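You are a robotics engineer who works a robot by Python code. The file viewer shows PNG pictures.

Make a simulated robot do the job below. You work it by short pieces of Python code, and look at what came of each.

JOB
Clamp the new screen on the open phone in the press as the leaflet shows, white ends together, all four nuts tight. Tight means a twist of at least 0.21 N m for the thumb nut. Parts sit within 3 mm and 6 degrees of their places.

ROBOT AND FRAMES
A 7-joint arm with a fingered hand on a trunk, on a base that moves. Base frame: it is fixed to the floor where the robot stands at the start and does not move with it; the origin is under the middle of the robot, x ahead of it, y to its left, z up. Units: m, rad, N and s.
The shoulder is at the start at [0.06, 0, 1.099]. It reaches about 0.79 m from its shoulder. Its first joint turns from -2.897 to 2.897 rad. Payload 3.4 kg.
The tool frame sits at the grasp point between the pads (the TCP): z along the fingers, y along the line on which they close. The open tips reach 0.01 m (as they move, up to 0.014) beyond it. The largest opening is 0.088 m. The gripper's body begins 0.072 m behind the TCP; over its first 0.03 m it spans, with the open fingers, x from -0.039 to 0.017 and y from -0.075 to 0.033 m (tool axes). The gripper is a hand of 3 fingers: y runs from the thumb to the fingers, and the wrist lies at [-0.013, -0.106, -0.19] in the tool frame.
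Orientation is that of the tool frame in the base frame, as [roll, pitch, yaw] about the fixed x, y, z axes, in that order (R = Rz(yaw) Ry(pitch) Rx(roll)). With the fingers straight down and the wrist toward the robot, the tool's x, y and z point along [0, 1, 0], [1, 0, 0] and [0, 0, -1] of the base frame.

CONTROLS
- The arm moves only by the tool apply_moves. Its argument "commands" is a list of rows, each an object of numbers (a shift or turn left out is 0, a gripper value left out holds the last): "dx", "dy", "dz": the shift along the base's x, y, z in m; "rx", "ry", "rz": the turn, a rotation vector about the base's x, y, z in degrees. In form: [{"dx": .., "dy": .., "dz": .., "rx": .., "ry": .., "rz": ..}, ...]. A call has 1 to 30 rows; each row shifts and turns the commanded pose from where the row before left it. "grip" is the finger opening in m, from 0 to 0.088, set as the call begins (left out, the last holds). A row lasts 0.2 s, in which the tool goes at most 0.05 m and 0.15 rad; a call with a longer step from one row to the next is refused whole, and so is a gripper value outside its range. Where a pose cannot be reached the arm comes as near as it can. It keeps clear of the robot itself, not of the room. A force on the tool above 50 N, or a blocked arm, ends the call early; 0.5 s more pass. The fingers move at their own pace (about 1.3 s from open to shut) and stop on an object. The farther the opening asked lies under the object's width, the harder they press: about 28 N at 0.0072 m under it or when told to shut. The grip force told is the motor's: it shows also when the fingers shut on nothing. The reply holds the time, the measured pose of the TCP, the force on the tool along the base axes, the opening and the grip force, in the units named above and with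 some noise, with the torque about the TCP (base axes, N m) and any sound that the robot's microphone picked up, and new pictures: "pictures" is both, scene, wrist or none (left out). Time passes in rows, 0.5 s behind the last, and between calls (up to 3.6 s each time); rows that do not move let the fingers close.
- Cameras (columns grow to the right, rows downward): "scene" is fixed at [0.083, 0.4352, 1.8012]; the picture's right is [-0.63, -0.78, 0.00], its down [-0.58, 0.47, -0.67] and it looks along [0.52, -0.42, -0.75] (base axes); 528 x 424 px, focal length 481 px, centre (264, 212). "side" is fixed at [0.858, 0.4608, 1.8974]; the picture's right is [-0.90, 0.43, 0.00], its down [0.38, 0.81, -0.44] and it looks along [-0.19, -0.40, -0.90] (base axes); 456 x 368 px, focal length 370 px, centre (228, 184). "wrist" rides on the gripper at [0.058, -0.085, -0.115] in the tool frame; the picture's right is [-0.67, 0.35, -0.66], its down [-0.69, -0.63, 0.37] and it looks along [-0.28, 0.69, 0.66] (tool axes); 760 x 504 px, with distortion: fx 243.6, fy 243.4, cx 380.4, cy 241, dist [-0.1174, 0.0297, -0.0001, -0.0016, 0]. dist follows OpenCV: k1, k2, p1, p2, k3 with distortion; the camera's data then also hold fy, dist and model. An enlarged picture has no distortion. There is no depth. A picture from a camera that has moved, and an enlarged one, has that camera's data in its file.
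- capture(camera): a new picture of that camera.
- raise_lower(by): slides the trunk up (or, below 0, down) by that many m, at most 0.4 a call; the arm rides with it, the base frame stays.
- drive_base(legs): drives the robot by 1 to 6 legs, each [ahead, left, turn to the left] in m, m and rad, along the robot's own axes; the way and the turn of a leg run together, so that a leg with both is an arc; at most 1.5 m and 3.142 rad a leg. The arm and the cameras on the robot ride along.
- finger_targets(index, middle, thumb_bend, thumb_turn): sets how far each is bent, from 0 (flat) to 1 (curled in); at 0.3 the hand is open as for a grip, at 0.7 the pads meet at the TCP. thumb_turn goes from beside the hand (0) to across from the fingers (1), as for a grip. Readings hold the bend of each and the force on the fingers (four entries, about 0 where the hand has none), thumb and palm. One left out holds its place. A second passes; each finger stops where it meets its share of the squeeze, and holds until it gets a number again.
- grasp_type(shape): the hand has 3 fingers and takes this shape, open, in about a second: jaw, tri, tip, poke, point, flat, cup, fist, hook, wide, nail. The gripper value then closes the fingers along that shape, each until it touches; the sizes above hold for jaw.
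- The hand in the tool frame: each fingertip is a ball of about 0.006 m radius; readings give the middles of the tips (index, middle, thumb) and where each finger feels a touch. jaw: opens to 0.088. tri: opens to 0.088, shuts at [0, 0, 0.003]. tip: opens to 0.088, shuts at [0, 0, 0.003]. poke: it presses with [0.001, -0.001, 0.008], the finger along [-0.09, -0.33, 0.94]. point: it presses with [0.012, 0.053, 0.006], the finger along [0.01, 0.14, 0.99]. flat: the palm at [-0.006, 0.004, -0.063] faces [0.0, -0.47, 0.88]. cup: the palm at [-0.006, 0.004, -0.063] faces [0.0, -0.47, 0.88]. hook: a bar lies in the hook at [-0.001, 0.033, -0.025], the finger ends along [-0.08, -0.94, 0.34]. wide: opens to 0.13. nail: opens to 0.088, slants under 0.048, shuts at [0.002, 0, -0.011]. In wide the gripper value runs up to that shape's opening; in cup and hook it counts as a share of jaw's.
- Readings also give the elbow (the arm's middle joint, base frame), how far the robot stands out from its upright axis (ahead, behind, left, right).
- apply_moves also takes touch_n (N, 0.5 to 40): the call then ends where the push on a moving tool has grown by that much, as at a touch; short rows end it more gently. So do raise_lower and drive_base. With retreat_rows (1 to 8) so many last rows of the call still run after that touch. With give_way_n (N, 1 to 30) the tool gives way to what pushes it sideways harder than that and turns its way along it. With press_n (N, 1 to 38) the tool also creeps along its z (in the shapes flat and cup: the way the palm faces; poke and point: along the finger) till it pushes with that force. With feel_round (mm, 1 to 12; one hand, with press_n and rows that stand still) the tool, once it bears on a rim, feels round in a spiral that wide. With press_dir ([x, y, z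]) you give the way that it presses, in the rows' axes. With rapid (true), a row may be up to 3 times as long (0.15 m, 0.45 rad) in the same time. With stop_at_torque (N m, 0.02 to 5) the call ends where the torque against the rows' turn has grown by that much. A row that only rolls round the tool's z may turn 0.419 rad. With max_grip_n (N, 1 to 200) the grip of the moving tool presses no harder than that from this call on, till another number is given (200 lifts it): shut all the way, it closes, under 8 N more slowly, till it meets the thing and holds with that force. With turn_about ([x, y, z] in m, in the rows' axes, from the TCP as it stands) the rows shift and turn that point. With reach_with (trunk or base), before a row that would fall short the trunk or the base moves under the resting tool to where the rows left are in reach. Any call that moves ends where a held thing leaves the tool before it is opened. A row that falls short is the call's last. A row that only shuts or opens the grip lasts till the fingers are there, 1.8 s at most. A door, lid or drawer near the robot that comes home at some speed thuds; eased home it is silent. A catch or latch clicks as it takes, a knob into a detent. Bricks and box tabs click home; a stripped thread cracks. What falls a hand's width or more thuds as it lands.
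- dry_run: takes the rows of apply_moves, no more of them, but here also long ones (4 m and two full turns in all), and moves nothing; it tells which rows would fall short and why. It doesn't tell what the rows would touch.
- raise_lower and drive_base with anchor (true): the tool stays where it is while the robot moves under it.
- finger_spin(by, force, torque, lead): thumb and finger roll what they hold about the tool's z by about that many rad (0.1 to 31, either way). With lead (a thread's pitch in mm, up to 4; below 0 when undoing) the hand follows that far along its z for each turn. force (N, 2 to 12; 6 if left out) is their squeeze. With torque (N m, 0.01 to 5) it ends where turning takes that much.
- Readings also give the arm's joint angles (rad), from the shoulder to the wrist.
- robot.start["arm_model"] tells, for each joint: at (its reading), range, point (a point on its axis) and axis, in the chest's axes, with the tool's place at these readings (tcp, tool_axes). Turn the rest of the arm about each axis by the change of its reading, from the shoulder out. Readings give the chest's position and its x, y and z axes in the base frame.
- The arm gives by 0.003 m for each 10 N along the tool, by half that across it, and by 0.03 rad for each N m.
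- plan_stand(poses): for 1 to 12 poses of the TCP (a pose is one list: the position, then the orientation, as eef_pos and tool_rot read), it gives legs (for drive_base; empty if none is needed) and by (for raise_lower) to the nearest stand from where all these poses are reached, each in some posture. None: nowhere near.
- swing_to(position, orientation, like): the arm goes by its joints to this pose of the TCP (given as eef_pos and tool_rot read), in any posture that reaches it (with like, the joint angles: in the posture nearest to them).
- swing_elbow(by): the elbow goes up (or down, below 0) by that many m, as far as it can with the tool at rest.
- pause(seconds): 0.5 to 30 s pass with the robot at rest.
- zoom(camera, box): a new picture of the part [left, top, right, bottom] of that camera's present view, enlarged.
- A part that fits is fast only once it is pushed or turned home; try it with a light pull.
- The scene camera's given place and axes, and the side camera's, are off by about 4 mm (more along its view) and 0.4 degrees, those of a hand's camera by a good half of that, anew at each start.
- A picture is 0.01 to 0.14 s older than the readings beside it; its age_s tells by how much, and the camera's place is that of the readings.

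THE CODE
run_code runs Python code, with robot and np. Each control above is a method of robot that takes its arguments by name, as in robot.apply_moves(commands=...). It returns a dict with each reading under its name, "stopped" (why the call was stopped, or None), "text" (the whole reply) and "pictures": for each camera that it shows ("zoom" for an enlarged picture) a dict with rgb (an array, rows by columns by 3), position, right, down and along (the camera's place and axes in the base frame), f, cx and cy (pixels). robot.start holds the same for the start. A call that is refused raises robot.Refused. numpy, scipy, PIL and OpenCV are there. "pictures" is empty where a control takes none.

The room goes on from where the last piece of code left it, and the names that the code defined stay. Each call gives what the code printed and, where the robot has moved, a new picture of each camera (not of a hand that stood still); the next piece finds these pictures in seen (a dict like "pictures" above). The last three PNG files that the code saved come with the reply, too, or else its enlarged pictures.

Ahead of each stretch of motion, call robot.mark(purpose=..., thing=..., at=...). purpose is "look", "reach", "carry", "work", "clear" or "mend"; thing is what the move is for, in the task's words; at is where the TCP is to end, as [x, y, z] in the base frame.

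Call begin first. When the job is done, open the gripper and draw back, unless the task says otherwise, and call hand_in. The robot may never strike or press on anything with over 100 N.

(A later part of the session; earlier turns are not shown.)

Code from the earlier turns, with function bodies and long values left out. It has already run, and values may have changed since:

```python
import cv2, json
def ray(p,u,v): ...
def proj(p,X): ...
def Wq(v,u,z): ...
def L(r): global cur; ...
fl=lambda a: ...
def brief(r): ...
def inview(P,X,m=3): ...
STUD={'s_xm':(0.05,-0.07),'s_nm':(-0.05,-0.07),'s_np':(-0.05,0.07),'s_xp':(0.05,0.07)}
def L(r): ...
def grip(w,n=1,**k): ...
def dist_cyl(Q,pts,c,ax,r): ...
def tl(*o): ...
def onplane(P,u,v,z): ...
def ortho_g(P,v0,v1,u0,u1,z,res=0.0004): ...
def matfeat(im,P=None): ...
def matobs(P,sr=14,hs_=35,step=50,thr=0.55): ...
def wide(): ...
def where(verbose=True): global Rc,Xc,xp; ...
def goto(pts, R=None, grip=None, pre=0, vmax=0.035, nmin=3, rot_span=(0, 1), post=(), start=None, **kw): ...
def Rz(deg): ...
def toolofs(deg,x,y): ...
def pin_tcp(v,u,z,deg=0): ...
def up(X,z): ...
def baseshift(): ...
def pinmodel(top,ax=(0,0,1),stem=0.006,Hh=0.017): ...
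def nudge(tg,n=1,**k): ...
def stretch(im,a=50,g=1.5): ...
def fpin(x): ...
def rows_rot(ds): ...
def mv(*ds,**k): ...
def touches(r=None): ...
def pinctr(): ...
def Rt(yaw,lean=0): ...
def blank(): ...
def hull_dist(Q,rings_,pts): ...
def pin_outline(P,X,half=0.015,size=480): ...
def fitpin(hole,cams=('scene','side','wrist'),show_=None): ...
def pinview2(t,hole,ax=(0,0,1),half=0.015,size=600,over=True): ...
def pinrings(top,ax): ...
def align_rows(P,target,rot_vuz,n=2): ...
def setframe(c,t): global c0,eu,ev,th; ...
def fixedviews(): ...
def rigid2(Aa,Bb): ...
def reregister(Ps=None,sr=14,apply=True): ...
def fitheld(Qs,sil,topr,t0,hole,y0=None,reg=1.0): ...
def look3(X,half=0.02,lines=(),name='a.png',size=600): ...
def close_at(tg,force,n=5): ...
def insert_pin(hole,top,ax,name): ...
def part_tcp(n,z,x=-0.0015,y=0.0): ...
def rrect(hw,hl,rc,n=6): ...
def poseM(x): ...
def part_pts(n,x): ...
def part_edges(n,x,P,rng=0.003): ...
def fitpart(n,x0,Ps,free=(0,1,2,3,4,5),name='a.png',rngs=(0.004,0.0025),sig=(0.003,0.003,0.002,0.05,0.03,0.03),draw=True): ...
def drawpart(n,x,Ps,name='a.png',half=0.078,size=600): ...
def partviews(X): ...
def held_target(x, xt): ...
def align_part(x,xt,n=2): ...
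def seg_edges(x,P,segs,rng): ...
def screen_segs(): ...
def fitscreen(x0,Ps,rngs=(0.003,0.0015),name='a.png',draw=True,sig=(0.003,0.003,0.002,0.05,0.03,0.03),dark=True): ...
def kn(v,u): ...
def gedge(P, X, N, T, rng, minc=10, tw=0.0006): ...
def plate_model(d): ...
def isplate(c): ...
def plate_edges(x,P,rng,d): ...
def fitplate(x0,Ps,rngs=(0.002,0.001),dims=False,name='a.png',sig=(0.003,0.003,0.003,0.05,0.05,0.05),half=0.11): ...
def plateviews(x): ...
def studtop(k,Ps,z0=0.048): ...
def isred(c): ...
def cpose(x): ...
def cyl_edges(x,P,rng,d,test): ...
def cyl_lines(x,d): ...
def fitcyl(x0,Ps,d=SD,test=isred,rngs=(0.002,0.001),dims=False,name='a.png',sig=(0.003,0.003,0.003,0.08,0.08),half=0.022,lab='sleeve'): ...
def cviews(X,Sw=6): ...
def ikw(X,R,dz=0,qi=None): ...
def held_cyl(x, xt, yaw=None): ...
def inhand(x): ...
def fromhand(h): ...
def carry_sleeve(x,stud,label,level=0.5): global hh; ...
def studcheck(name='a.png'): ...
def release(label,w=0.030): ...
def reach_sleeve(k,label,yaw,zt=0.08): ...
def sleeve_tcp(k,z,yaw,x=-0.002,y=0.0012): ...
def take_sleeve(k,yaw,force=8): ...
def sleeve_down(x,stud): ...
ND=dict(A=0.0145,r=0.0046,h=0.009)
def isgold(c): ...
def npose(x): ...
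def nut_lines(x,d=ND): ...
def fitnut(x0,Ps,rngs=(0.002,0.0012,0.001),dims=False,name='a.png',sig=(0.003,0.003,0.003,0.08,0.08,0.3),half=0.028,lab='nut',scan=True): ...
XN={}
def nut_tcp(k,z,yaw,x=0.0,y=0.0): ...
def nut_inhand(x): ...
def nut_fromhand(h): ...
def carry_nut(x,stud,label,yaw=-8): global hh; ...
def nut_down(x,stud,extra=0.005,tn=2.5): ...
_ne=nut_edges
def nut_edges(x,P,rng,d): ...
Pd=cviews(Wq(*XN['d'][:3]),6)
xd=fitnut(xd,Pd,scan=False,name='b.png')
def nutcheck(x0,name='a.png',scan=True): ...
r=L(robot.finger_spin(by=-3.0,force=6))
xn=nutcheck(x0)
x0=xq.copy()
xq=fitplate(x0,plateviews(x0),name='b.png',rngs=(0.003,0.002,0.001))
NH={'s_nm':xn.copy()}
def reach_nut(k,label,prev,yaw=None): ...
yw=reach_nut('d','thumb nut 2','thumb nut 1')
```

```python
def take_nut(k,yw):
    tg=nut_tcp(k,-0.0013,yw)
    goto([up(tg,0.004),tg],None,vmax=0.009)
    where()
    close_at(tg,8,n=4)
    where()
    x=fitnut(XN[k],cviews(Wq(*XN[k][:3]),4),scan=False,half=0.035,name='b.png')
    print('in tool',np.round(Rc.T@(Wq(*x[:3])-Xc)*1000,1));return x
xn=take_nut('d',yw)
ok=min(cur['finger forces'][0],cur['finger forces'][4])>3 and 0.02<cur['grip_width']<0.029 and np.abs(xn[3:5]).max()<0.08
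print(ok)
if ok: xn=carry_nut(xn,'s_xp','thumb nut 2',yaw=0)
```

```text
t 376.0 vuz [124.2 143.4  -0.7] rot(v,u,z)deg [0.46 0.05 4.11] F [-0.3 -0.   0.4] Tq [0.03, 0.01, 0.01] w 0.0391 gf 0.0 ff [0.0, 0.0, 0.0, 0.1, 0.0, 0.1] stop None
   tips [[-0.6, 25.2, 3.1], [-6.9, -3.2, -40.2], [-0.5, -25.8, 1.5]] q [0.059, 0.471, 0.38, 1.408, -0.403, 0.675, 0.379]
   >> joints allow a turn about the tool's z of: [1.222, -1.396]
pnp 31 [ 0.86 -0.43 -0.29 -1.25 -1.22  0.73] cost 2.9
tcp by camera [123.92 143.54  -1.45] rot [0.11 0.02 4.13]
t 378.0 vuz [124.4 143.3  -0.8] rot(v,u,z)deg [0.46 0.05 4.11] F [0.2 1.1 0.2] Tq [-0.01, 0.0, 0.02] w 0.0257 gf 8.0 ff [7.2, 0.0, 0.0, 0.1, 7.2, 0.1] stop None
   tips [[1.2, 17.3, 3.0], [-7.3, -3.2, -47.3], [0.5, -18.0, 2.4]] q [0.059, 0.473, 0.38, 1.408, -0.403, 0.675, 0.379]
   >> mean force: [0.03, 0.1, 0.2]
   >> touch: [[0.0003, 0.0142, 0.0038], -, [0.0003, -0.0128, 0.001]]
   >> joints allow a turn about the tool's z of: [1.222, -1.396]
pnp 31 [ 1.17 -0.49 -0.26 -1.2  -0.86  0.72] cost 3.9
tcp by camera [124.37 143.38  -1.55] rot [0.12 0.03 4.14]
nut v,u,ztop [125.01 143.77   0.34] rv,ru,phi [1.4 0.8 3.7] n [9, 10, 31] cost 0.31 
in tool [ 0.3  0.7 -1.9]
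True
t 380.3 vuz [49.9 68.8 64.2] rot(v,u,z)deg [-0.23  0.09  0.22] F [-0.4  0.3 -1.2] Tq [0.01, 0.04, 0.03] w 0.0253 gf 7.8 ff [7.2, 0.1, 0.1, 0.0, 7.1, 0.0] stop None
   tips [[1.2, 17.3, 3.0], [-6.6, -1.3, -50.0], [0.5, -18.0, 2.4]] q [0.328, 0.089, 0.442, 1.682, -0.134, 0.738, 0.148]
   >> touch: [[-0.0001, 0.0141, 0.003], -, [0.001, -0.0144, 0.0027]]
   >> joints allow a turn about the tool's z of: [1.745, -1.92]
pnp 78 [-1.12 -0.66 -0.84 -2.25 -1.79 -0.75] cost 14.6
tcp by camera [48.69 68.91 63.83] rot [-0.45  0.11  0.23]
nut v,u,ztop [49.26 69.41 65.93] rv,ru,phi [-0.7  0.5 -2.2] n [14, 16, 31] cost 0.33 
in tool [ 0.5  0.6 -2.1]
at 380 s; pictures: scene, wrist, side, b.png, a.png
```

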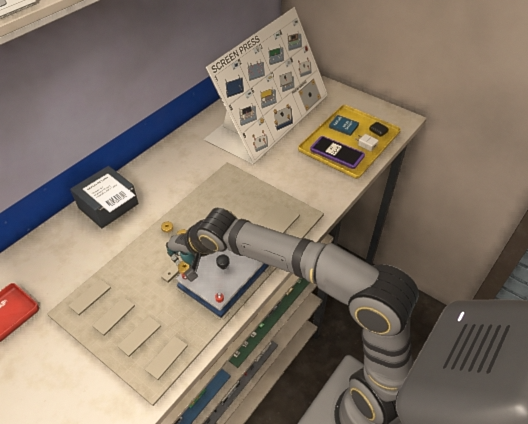

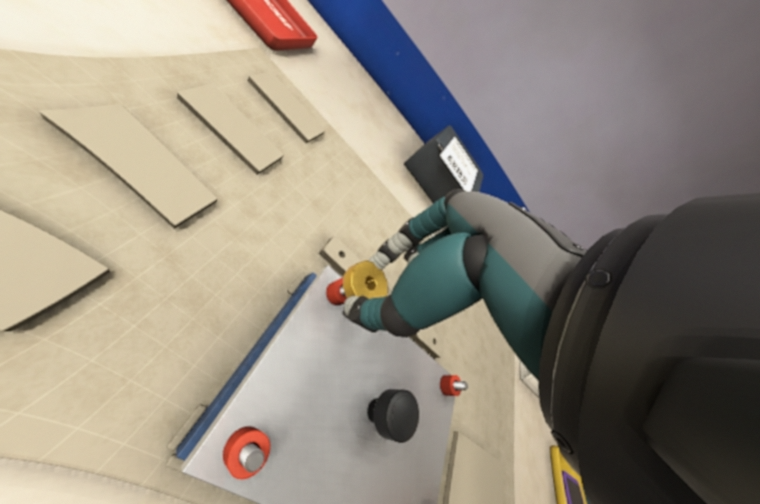

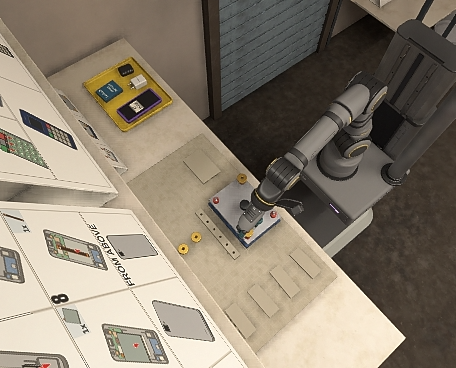

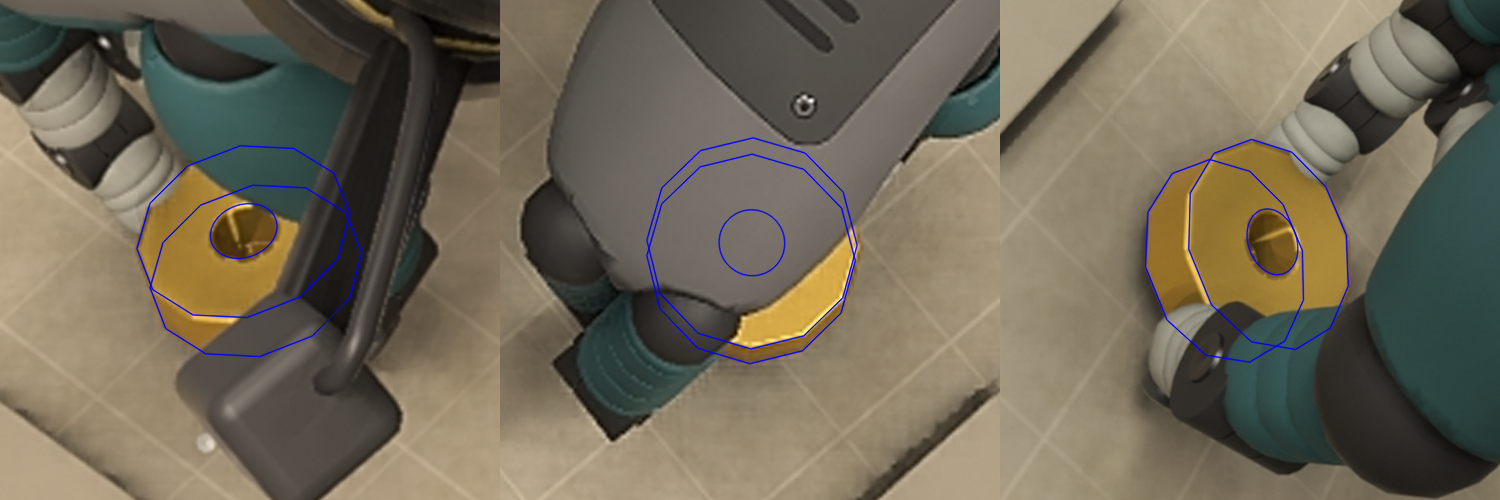

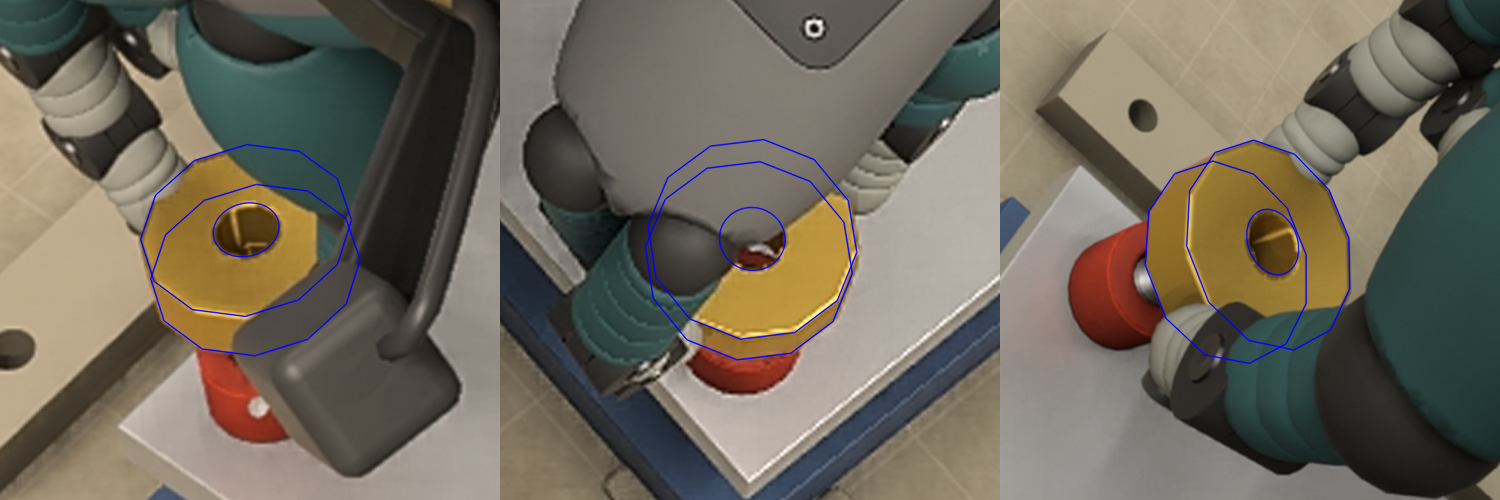

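```python
x_=xn.copy();x_[:2]-=[0.00015,0.0002]
xn=nut_down(x_,'s_xp',extra=0.0048)
```

```text
correction [0.99 0.92] to the tip 3.9
t 382.6 vuz [49.9 71.  56.4] rot(v,u,z)deg [-0.23  0.09  0.1 ] F [ 0.2 -2.3 -1.2] Tq [0.03, -0.04, 0.0] w 0.0253 gf 7.9 ff [7.2, 0.0, 0.1, 0.0, 7.2, 0.0] stop None
   tips [[1.2, 17.3, 3.0], [-6.6, -1.3, -50.0], [0.5, -18.0, 2.4]] q [0.321, 0.098, 0.442, 1.698, -0.148, 0.716, 0.164]
   >> touch: [[0.0007, 0.0148, 0.0035], -, [-0.0007, -0.0137, 0.0019]]
   >> joints allow a turn about the tool's z of: [1.745, -1.92]
pnp 76 [-0.49  0.88 -0.55 -1.78 -1.26  0.38] cost 11.0
tcp by camera [50.01 70.52 55.83] rot [-0.49  0.13  0.19]
nut v,u,ztop [51.09 70.   56.83] rv,ru,phi [-1.4 -1.2 -1.9] n [13, 12, 31] cost 0.37 
in tool [-0.5  1.1 -1. ]
at 383 s; pictures: scene, wrist, side, a.png
```

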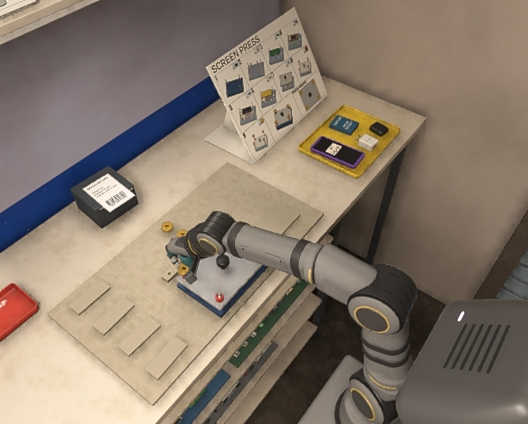

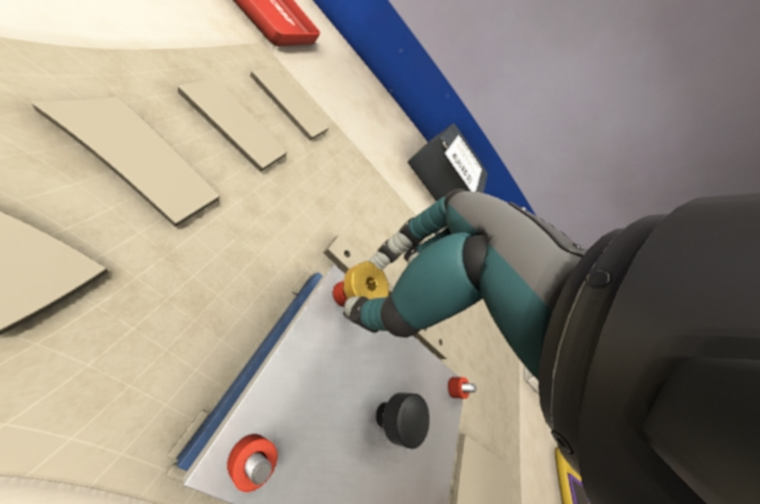

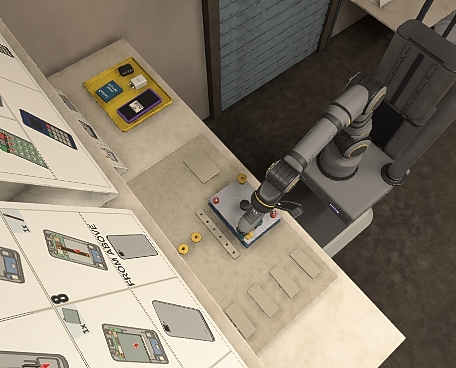

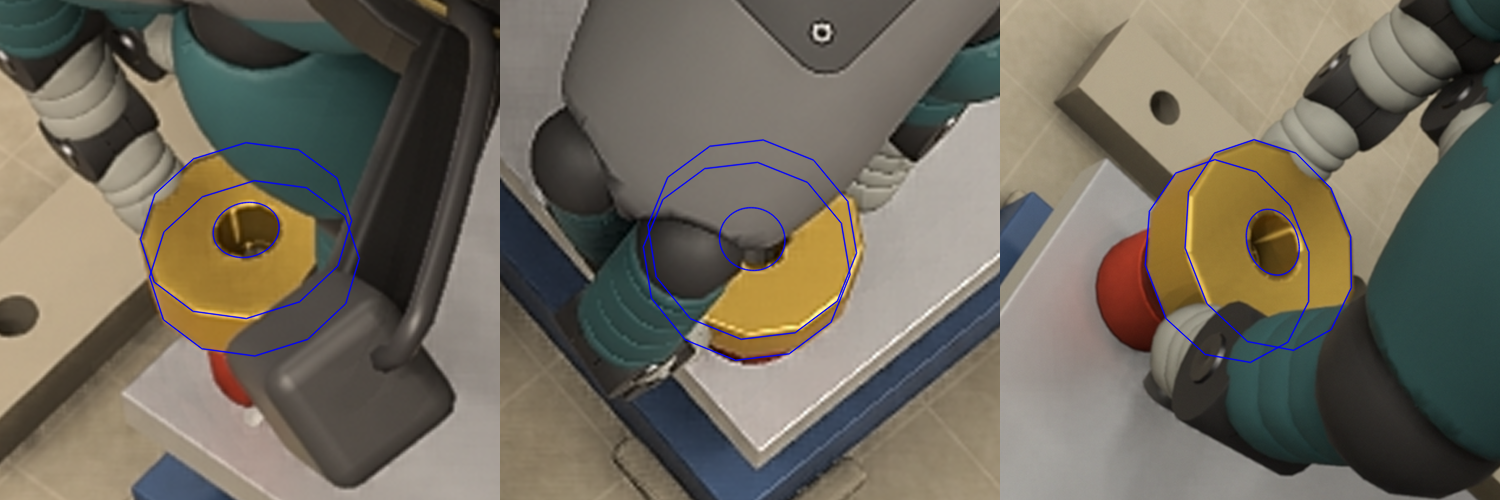

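```python
def aedge(P,X,N,T,rng,tw=0.0004):
    g=np.arange(-rng-0.0006,rng+0.0006,0.00005);pts=X+g[:,None,None]*N+np.linspace(-tw,tw,5)[None,:,None]*T
    if not inview(P,pts[[0,-1],2],4): return None
    q=proj(P,pts).astype(np.float32);c=cv2.remap(P['rgb'].astype(np.float32),q[...,0],q[...,1],cv2.INTER_LINEAR).mean(1)
    ci=c[:6].mean(0);co=c[-6:].mean(0)
    if not isgold(ci) or isgold(co): return None
    e=ci/np.linalg.norm(ci);w=co-(co@e)*e
    if np.linalg.norm(w)<12: return None
    al=c@w/(w@w);j=np.where(al>0.5)[0]
    if not len(j) or j[0]<3: return None
    j=j[0]-1
    if al[j+1:].min()<0.4: return None
    return g[j]+0.00005*(0.5-al[j])/(al[j+1]-al[j]),ci,co
def nut_edges(x,P,rng,d):
    o,R=npose(x);out=[];cam=R.T@(P['position']-o)
    for a in np.arange(12)*np.pi/6:
        n=np.array([np.cos(a),np.sin(a),0]);t=np.array([-n[1],n[0],0]);face=(cam-d['A']*n)@n/np.linalg.norm(cam)
        for s in (-0.0027,-0.0009,0.0009,0.0027):
            kind,loc=('R',d['A']*n+s*t-[0,0,0.0004]) if face<0 else ('b',d['A']*n+s*t-[0,0,d['h']])
            e=aedge(P,o+R@loc,R@n,R@t,rng)
            if e is None: continue
            out.append((P,kind,loc,n,t,ray(P,*proj(P,o+R@(loc+n*e[0]))),e[0]))
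    return out
ND.update(A=0.0145,h=0.0096)
Pb_=cviews(Wq(*XN['b'][:3]),6)
XN['a']=fitnut(XN['a'],cviews(Wq(*XN['a'][:3]),6)[:2],dims=True,scan=False,sig=(0.003,0.003,0.003,1e-4,1e-4,0.3),name='b.png')
xd=fitnut(XN['d']*0+xd,Pd,dims=True,scan=False,sig=(0.003,0.003,0.003,1e-4,1e-4,0.3),name='b.png')
print('nut 1');NH['s_nm']=fitnut(NH['s_nm'],cviews(Wq(*NH['s_nm'][:3]),6)[:2],scan=False,name='c.png',sig=(0.003,0.003,0.003,1e-4,1e-4,0.3))
xn=fitnut([0.0505,0.0708,0.0578,0,0,xn[5]],cviews(Wq(*xn[:3]),4),half=0.035,scan=False)
print('in tool',np.round(Rc.T@(Wq(*xn[:3])-Xc)*1000,1))
```

```text
nut v,u,ztop [207.48 -24.01   0.11] rv,ru,phi [ -0.   -0.  -12.8] n [45, 46] cost 0.43 {'A': np.float64(14.7), 'r': np.float64(4.57), 'h': np.float64(8.42)}
nut v,u,ztop [124.14 143.34   0.3 ] rv,ru,phi [-0.2 -0.1  4.6] n [48, 40, 37] cost 0.21 {'A': np.float64(14.65), 'r': np.float64(4.57), 'h': np.float64(8.54)}
nut 1
nut v,u,ztop [-51.1  -71.35  49.44] rv,ru,phi [ -0.    0.  -11.2] n [0, 47] cost 0.34 
nut v,u,ztop [50.12 69.98 57.32] rv,ru,phi [-0.9 -2.4 -1.5] n [18, 19, 33] cost 0.59 
in tool [-0.5  0.1 -1.5]
at 383 s; pictures: b.png, c.png, a.png
```

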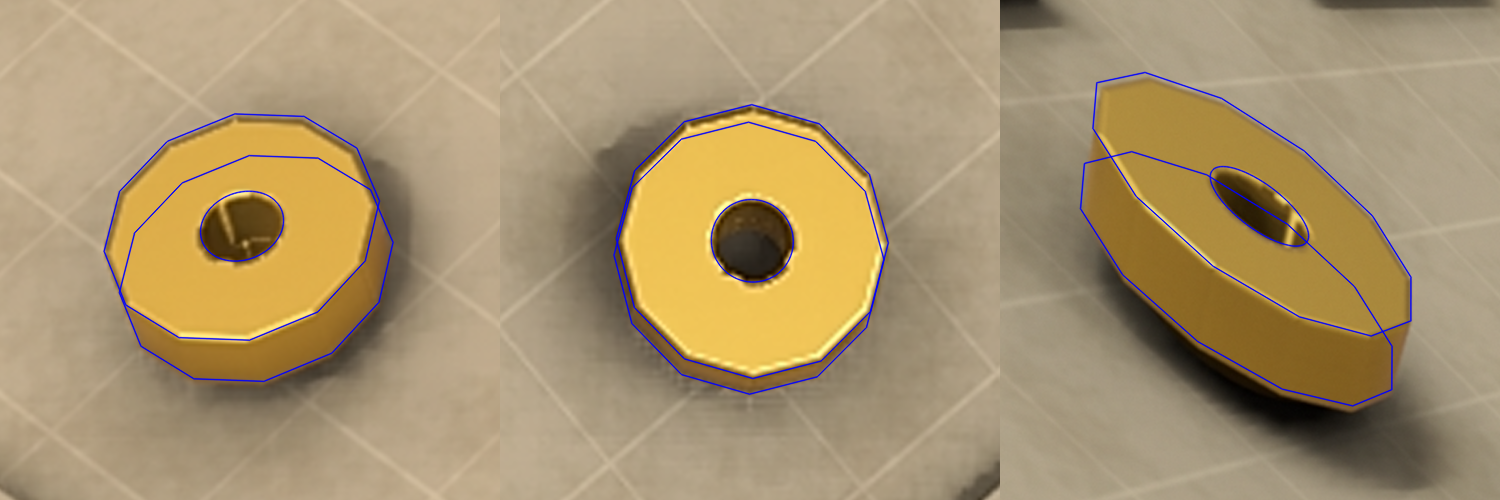

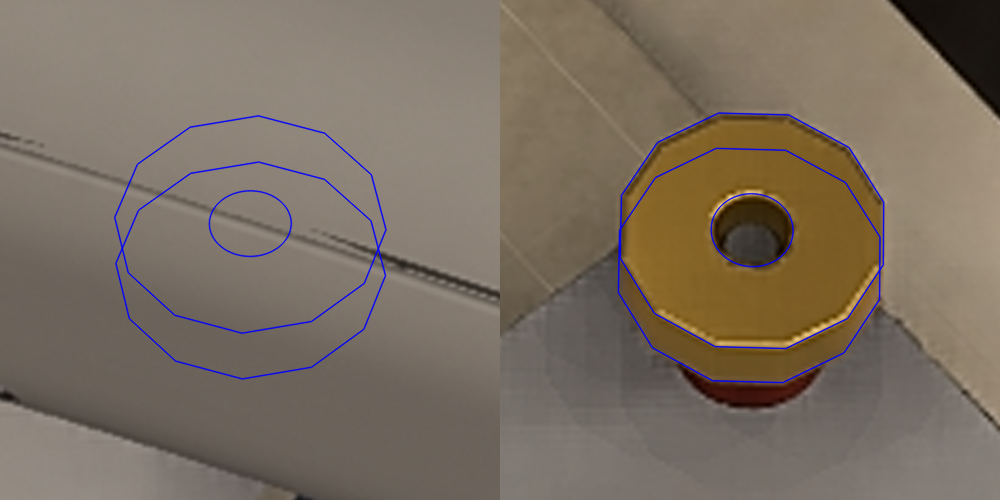

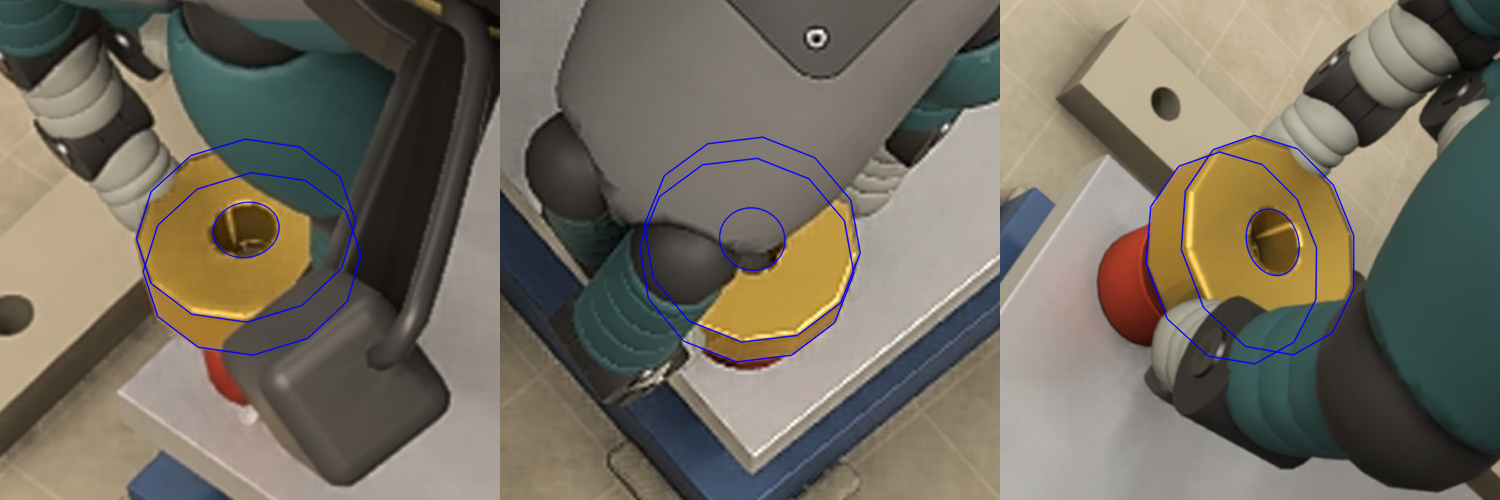

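```python
def nut_edges(x,P,rng,d): return [e for e in _ne(x,P,rng,d) if e[1] in 'Rbr']
ND.update(A=0.01416,h=0.0096,r=0.00457)
def nutz(stud,z0,name='a.png',views=(0,1,2)):
    v,u=STUD[stud];X=Wq(v,u,z0);Pv=cviews(X,4)
    x=fitnut([v+0.00015,u+0.0002,z0,0,0,0],[Pv[i] for i in views],half=0.032,sig=(0.0001,0.0001,0.003,1e-4,1e-4,0.3),name=name,rngs=(0.0012,0.0008,0.0007),lab=stud)
    print('in tool',np.round(Rc.T@(Wq(*x[:3])-Xc)*1000,1));return x
mv((0,-0.0005,-0.0006),(0,0,-0.0006),(0,0,0),(0,0,0))
robot.mark(purpose='work',thing='thumb nut 2',at=fl(Wq(0.05,0.07,0.051)))
r=L(robot.finger_spin(by=16.5,force=6,torque=0.07,lead=1.0));brief(r)
where()
xn=nutz('s_xp',0.0577-0.00132*r['fingers rolled']/6.28)
xq=fitplate(xq,plateviews(xq),name='b.png',rngs=(0.003,0.002,0.001))
```

```text
t 383.5 vuz [49.7 70.9 56. ] rot(v,u,z)deg [-0.23  0.09  0.22] F [-0.  -1.7  2.3] Tq [0.02, -0.05, 0.02] w 0.0241 gf 7.3 ff [7.9, 0.0, 0.1, 0.1, 7.6, 0.0] stop None
   tips [[1.2, 17.3, 3.0], [-6.6, -1.3, -50.0], [0.5, -18.0, 2.4]] q [0.321, 0.098, 0.442, 1.702, -0.148, 0.714, 0.164]
   >> mean force: [1.04, -2.52, 1.95]
   >> touch: [[-0.0001, 0.0145, 0.003], -, [-0.0006, -0.0142, 0.002]]
   >> joints allow a turn about the tool's z of: [1.92, -1.92]
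t 433.1 vuz [49.4 71.4 51.5] rot(v,u,z)deg [-0.23  0.09  0.22] F [-0.6  0.9  0.1] Tq [0.0, 0.0, 0.02] w 0.0277 gf 0.0 ff [0.1, 0.0, 0.0, 0.1, 0.0, 0.0] stop None
   tips [[7.3, 19.9, 2.5], [-7.0, -2.3, -44.5], [-7.4, -19.9, 3.1]] q [0.319, 0.098, 0.442, 1.712, -0.15, 0.703, 0.166]
   >> fingers rolled: 16.493
   >> strokes: 25
pnp 70 [-0.04 -0.94  0.03 -3.16 -1.41 -0.42] cost 7.4
tcp by camera [49.4  70.99 51.91] rot [-0.45  0.11  0.22]
s_xp v,u,ztop [50.39 70.38 53.95] rv,ru,phi [ 0.  -0.  12.5] n [40, 25, 55] cost 0.3 
in tool [-0.6  1.  -2. ]
plate v,u,ztop [-0.42  0.1  26.65] yaw,rv,ru [ 0.03 -0.17 -0.26] n [74, 111, 70, 15, 23, 18] mad 0.116
at 433 s; pictures: scene, wrist, side, a.png, b.png
```

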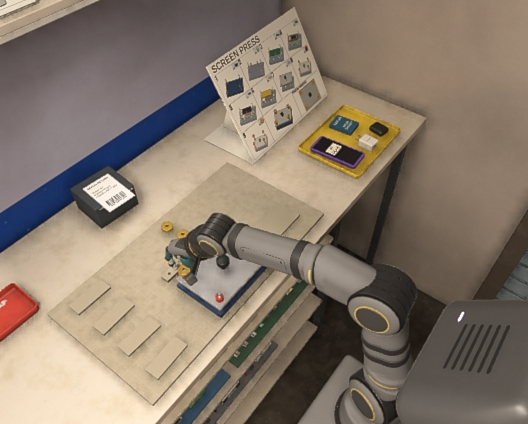

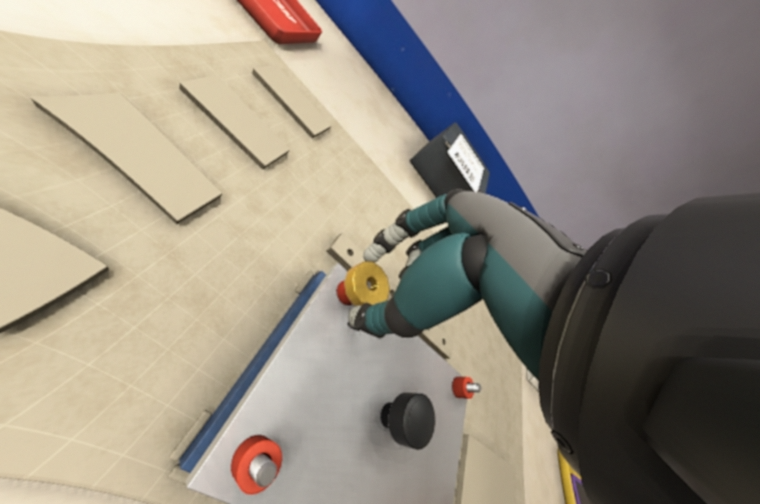

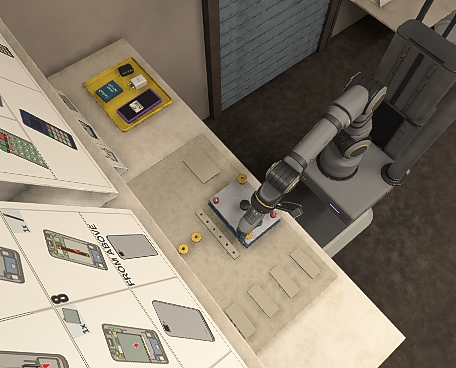

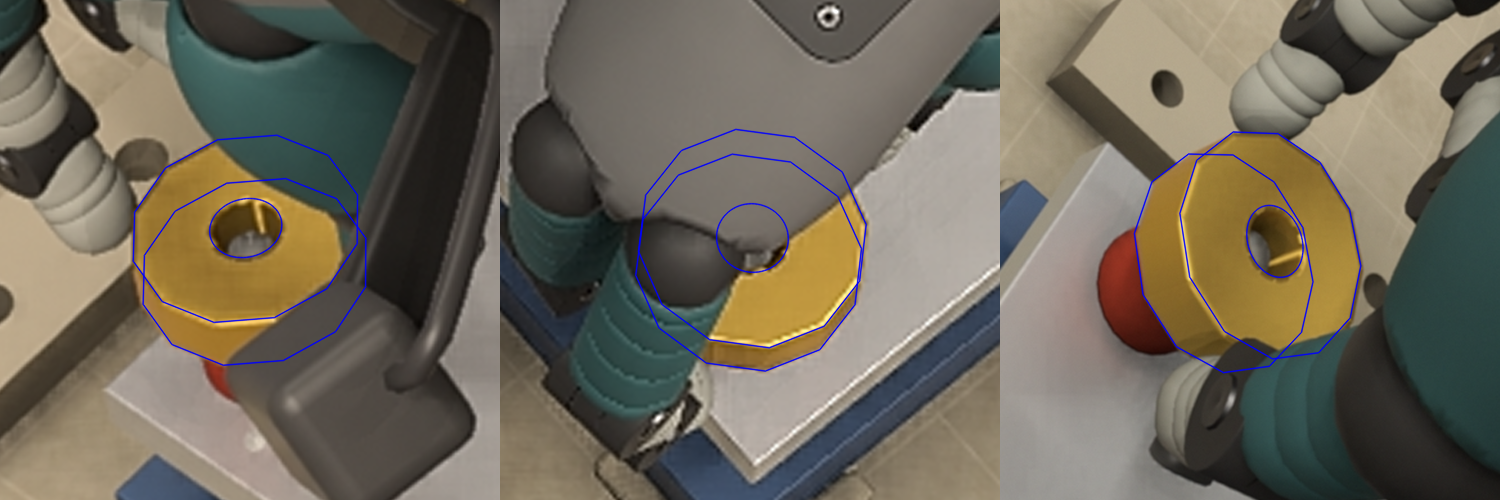

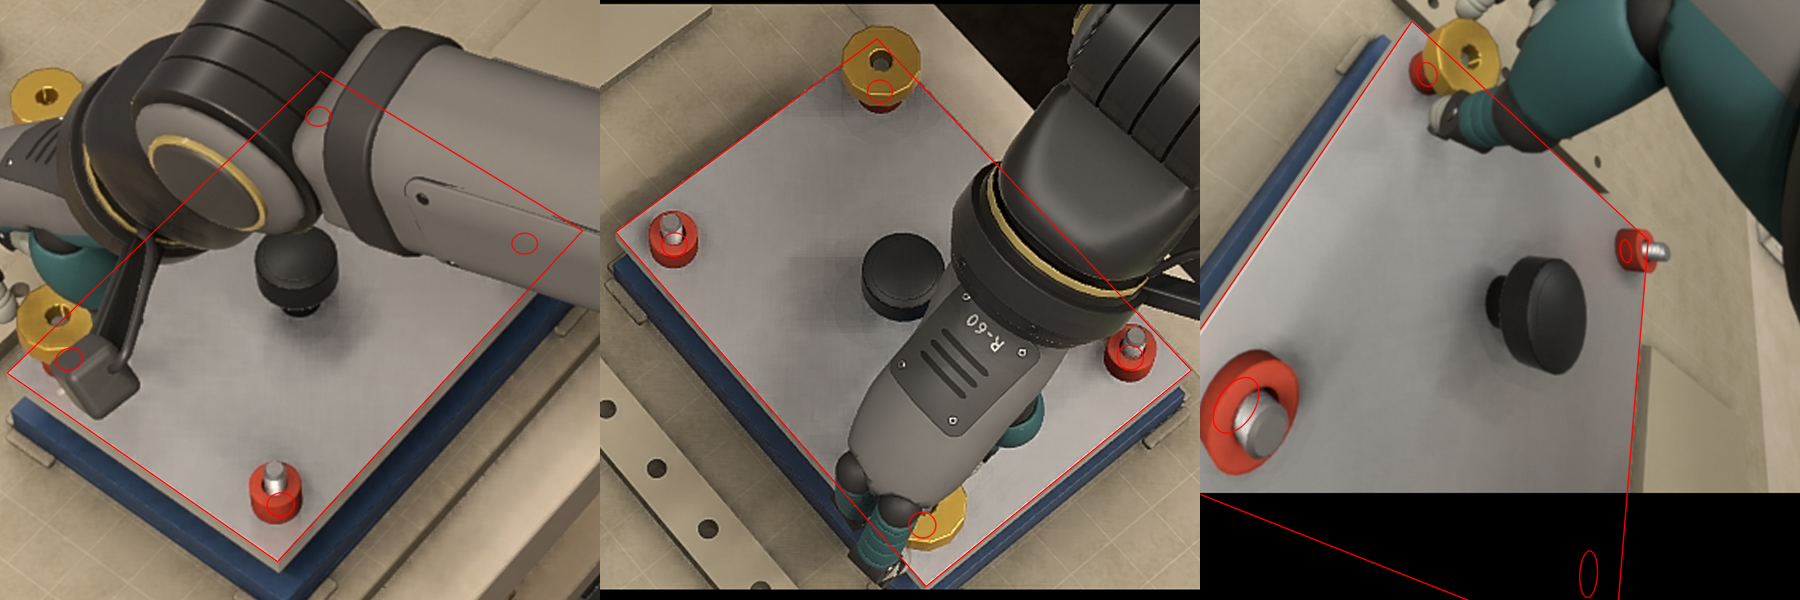

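```python
r=L(robot.finger_spin(by=4.2,force=6,torque=0.06,lead=0.8));brief(r)
where()
xn=nutz('s_xp',xn[2]-0.0013*r['fingers rolled']/6.28)
xq=fitplate(xq,plateviews(xq),name='b.png',rngs=(0.003,0.002,0.001))
```

```text
t 452.0 vuz [49.6 70.9 51.1] rot(v,u,z)deg [-0.23  0.09  0.22] F [ 1.4 -0.5  0.2] Tq [0.01, -0.01, 0.03] w 0.0286 gf 0.1 ff [0.1, 0.1, 0.0, 0.0, 0.1, 0.0] stop None
   tips [[8.6, 20.4, 2.9], [-7.5, -1.8, -44.2], [-7.8, -20.1, 3.8]] q [0.321, 0.099, 0.44, 1.712, -0.15, 0.703, 0.166]
   >> mean force: [-0.65, -0.35, 0.09]
   >> fingers rolled: 4.189
   >> strokes: 8
pnp 70 [-0.14 -0.95 -0.11 -3.07 -1.89 -0.42] cost 7.5
tcp by camera [49.52 70.53 51.5 ] rot [-0.46  0.09  0.21]
s_xp v,u,ztop [50.34 70.41 53.1 ] rv,ru,phi [-0. -0. -1.] n [37, 22, 60] cost 0.26 
in tool [-0.1  0.8 -1.6]
plate v,u,ztop [-0.37  0.06 26.51] yaw,rv,ru [-0.04 -0.18 -0.05] n [74, 112, 71, 14, 23, 19] mad 0.111
at 452 s; pictures: scene, wrist, side, a.png, b.png
```

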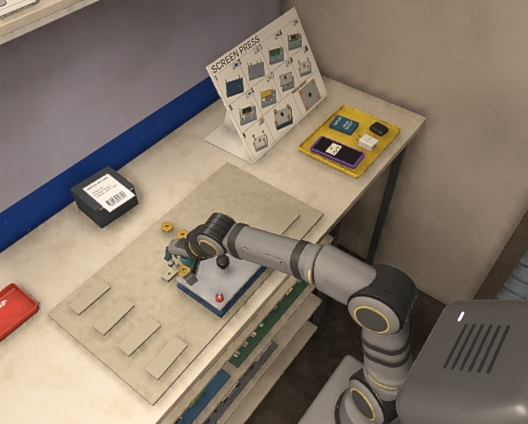

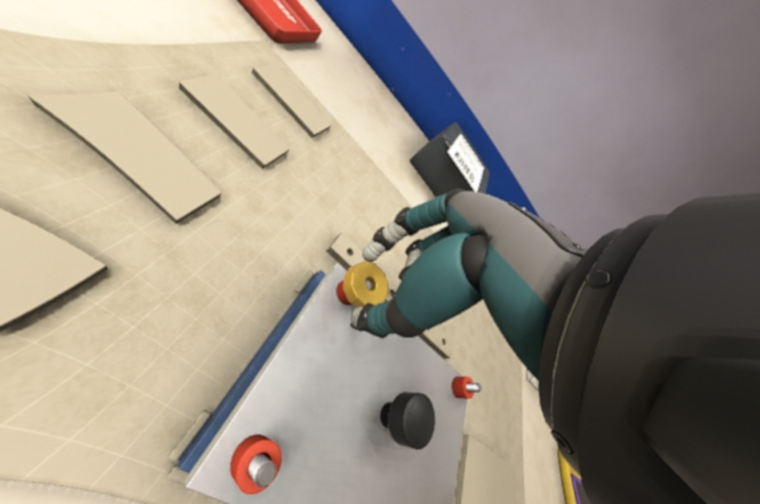

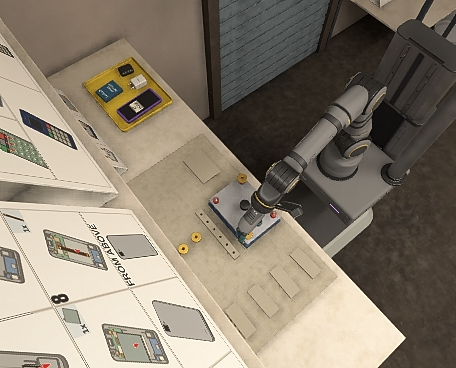

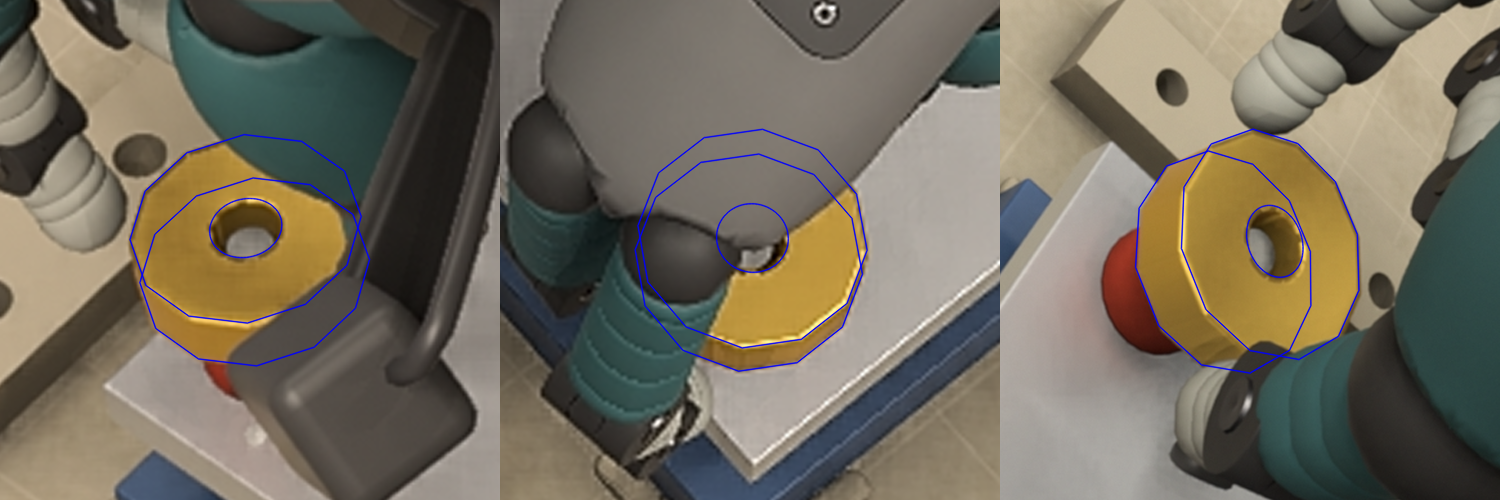

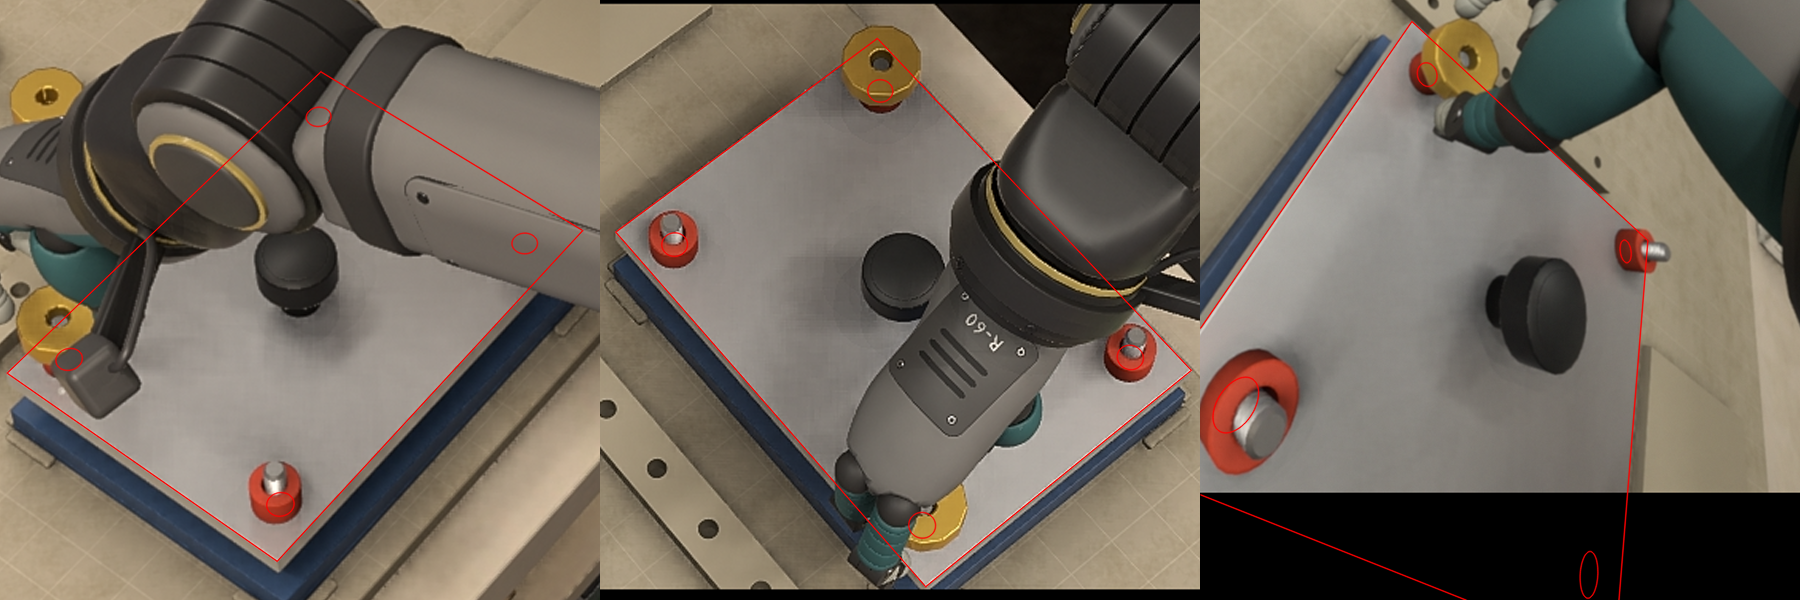

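```python
NH['s_xp']=xn.copy()
yw=reach_nut('b','thumb nut 3','thumb nut 2',yaw=-43.0)
```

```text
b v,u,ztop [158.02 -28.22   0.47] rv,ru,phi [ -0.  -0. -14.] n [45, 60] cost 0.25 
t 452.8 vuz [49.5 71.  51.1] rot(v,u,z)deg [-0.23  0.09  0.22] F [0.4 0.6 0.5] Tq [0.03, 0.01, -0.03] w 0.037 gf 0.0 ff [0.0, 0.1, 0.0, 0.1, 0.1, 0.0] stop None
   tips [[0.1, 24.8, 3.1], [-8.3, -2.5, -39.0], [-1.6, -26.0, 2.6]] q [0.321, 0.099, 0.44, 1.712, -0.15, 0.703, 0.166]
   >> mean force: [0.03, 0.26, -0.03]
   >> joints allow a turn about the tool's z of: [1.92, -1.92]
pnp 72 [-0.13 -0.97 -0.12 -3.2  -1.77 -0.52] cost 8.0
tcp by camera [49.52 70.5  51.48] rot [-0.46  0.09  0.2 ]
t 456.0 vuz [158.1 -26.9  12.3] rot(v,u,z)deg [ -0.15   0.1  -42.98] F [ 0.5 -0.3  0.8] Tq [0.0, 0.0, 0.03] w 0.0371 gf 0.0 ff [0.0, 0.0, 0.0, 0.0, 0.0, 0.0] stop None
   tips [[0.1, 24.8, 3.1], [-8.3, -2.5, -39.0], [-0.1, -25.5, 2.5]] q [0.063, 0.644, 0.15, 1.07, -0.623, 1.026, 0.991]
   >> joints allow a turn about the tool's z of: [0.524, -1.571]
pnp 21 [ 0.2  -0.35 -1.56 -2.12  0.09 -0.97] cost 3.8
tcp by camera [158.27 -27.84  12.48] rot [ -0.31   0.29 -43.06]
b v,u,ztop [157.97 -28.04   1.07] rv,ru,phi [ -0.  -0. -13.] n [29, 53, 61] cost 0.36
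at 456 s; pictures: scene, wrist, side, a.png
```

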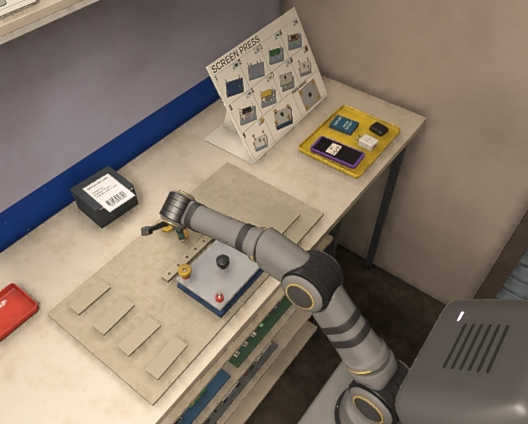

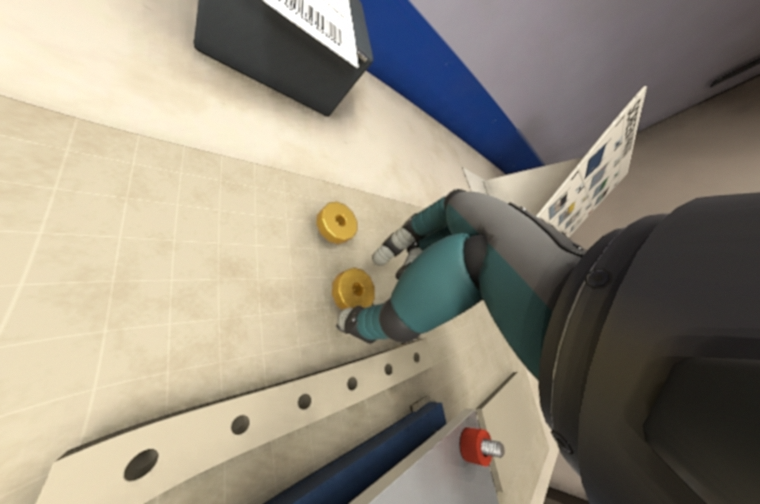

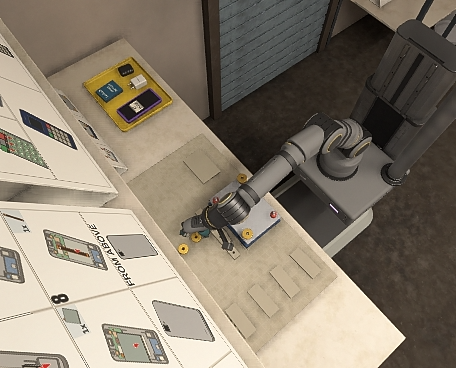

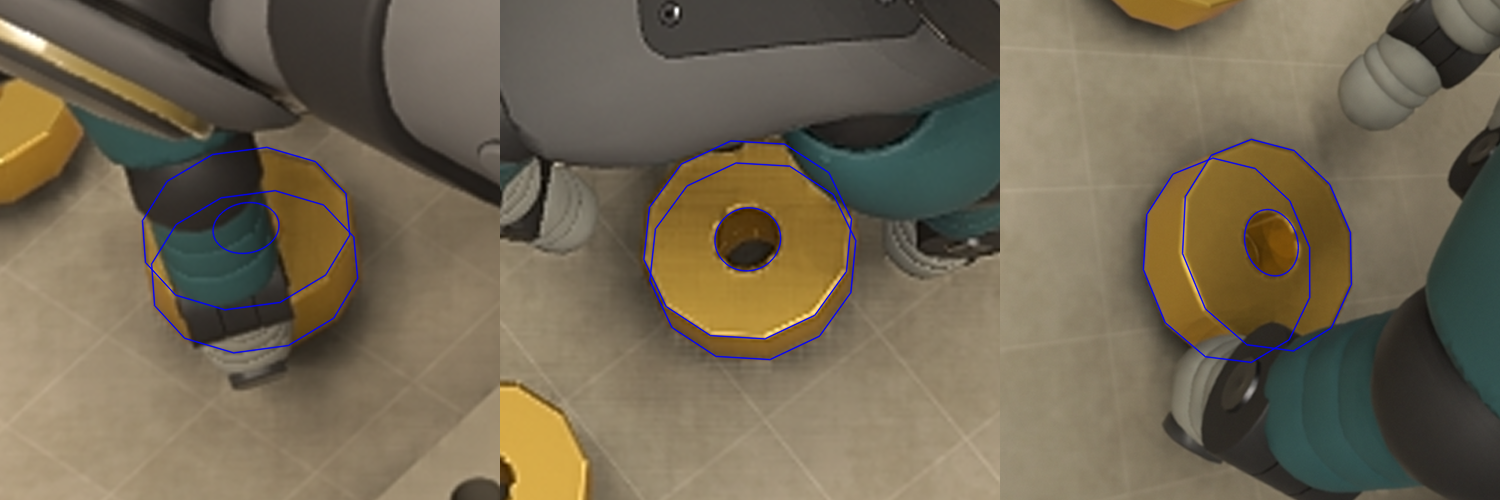

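```python
XN['b'][:3]=[0.15795,-0.0283,0.0002]
xn=take_nut('b',yw)
ok=min(cur['finger forces'][0],cur['finger forces'][4])>3 and 0.02<cur['grip_width']<0.029 and np.abs(xn[3:5]).max()<0.08
print(ok)
if ok: xn=carry_nut(xn,'s_np','thumb nut 3',yaw=0)
```

```text
t 457.0 vuz [158.8 -29.   -0.3] rot(v,u,z)deg [ -0.11   0.21 -42.98] F [-0.4  0.2  0.9] Tq [-0.01, 0.03, 0.02] w 0.0371 gf 0.2 ff [0.0, 0.1, 0.0, 0.1, 0.0, 0.0] stop None
   tips [[0.1, 24.8, 3.1], [-8.3, -2.5, -39.0], [-0.1, -25.5, 2.5]] q [0.059, 0.646, 0.141, 1.107, -0.632, 0.991, 1.012]
   >> joints allow a turn about the tool's z of: [0.524, -1.571]
pnp 19 [-0.06  0.14 -0.52 -2.3   0.   -1.32] cost 2.9
tcp by camera [158.12 -28.52  -0.44] rot [ -0.29   0.32 -43.1 ]
t 459.0 vuz [159.2 -27.2  -1.3] rot(v,u,z)deg [ -0.11   0.21 -42.98] F [ 0.1 -1.2 -0.7] Tq [0.0, 0.0, -0.02] w 0.0233 gf 8.1 ff [7.7, 0.0, 0.0, 0.1, 7.8, 0.1] stop None
   tips [[0.9, 19.0, 3.1], [-7.4, -3.0, -47.9], [0.5, -18.0, 1.6]] q [0.059, 0.648, 0.141, 1.11, -0.632, 0.988, 1.016]
   >> mean force: [-0.05, 0.21, -0.01]
   >> touch: [[0.0018, 0.0143, 0.0028], -, [-0.0011, -0.0138, 0.0016]]
   >> joints allow a turn about the tool's z of: [0.524, -1.571]
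pnp 17 [ 0.58  0.47 -0.44 -3.13  0.84  0.48] cost 2.4
tcp by camera [158.12 -28.17  -2.13] rot [ -0.29   0.3  -43.08]
nut v,u,ztop [158.62 -28.78   0.61] rv,ru,phi [ 0.8 -1.5 -9.7] n [19, 42, 49] cost 0.28 
in tool [-0.1  0.8 -2.7]
True
t 462.5 vuz [-50.3  70.   62.6] rot(v,u,z)deg [ 0.29  0.03 -0.18] F [-0.6  0.4 -0.3] Tq [-0.03, 0.0, -0.01] w 0.0233 gf 7.8 ff [7.6, 0.0, 0.0, 0.1, 7.6, 0.1] stop None
   tips [[0.9, 19.0, 3.1], [-7.0, -3.1, -49.1], [0.5, -18.0, 1.6]] q [0.328, -0.325, 0.361, 2.075, 0.141, 0.728, -0.031]
   >> touch: [[0.0003, 0.0139, 0.0032], -, [0.0006, -0.0134, 0.002]]
   >> joints allow a turn about the tool's z of: [2.094, -2.443]
pnp 49 [ 0.02 -0.5  -1.5  -1.53 -0.16 -0.75] cost 5.0
tcp by camera [-51.31  69.73  63.7 ] rot [ 0.18 -0.07 -0.15]
nut v,u,ztop [-50.34  70.05  66.13] rv,ru,phi [ 2.1 -1.7  3.2] n [47, 28, 54] cost 0.43 
in tool [ 0.3  1.  -2.4]
at 462 s; pictures: scene, wrist, side, b.png, a.png
```

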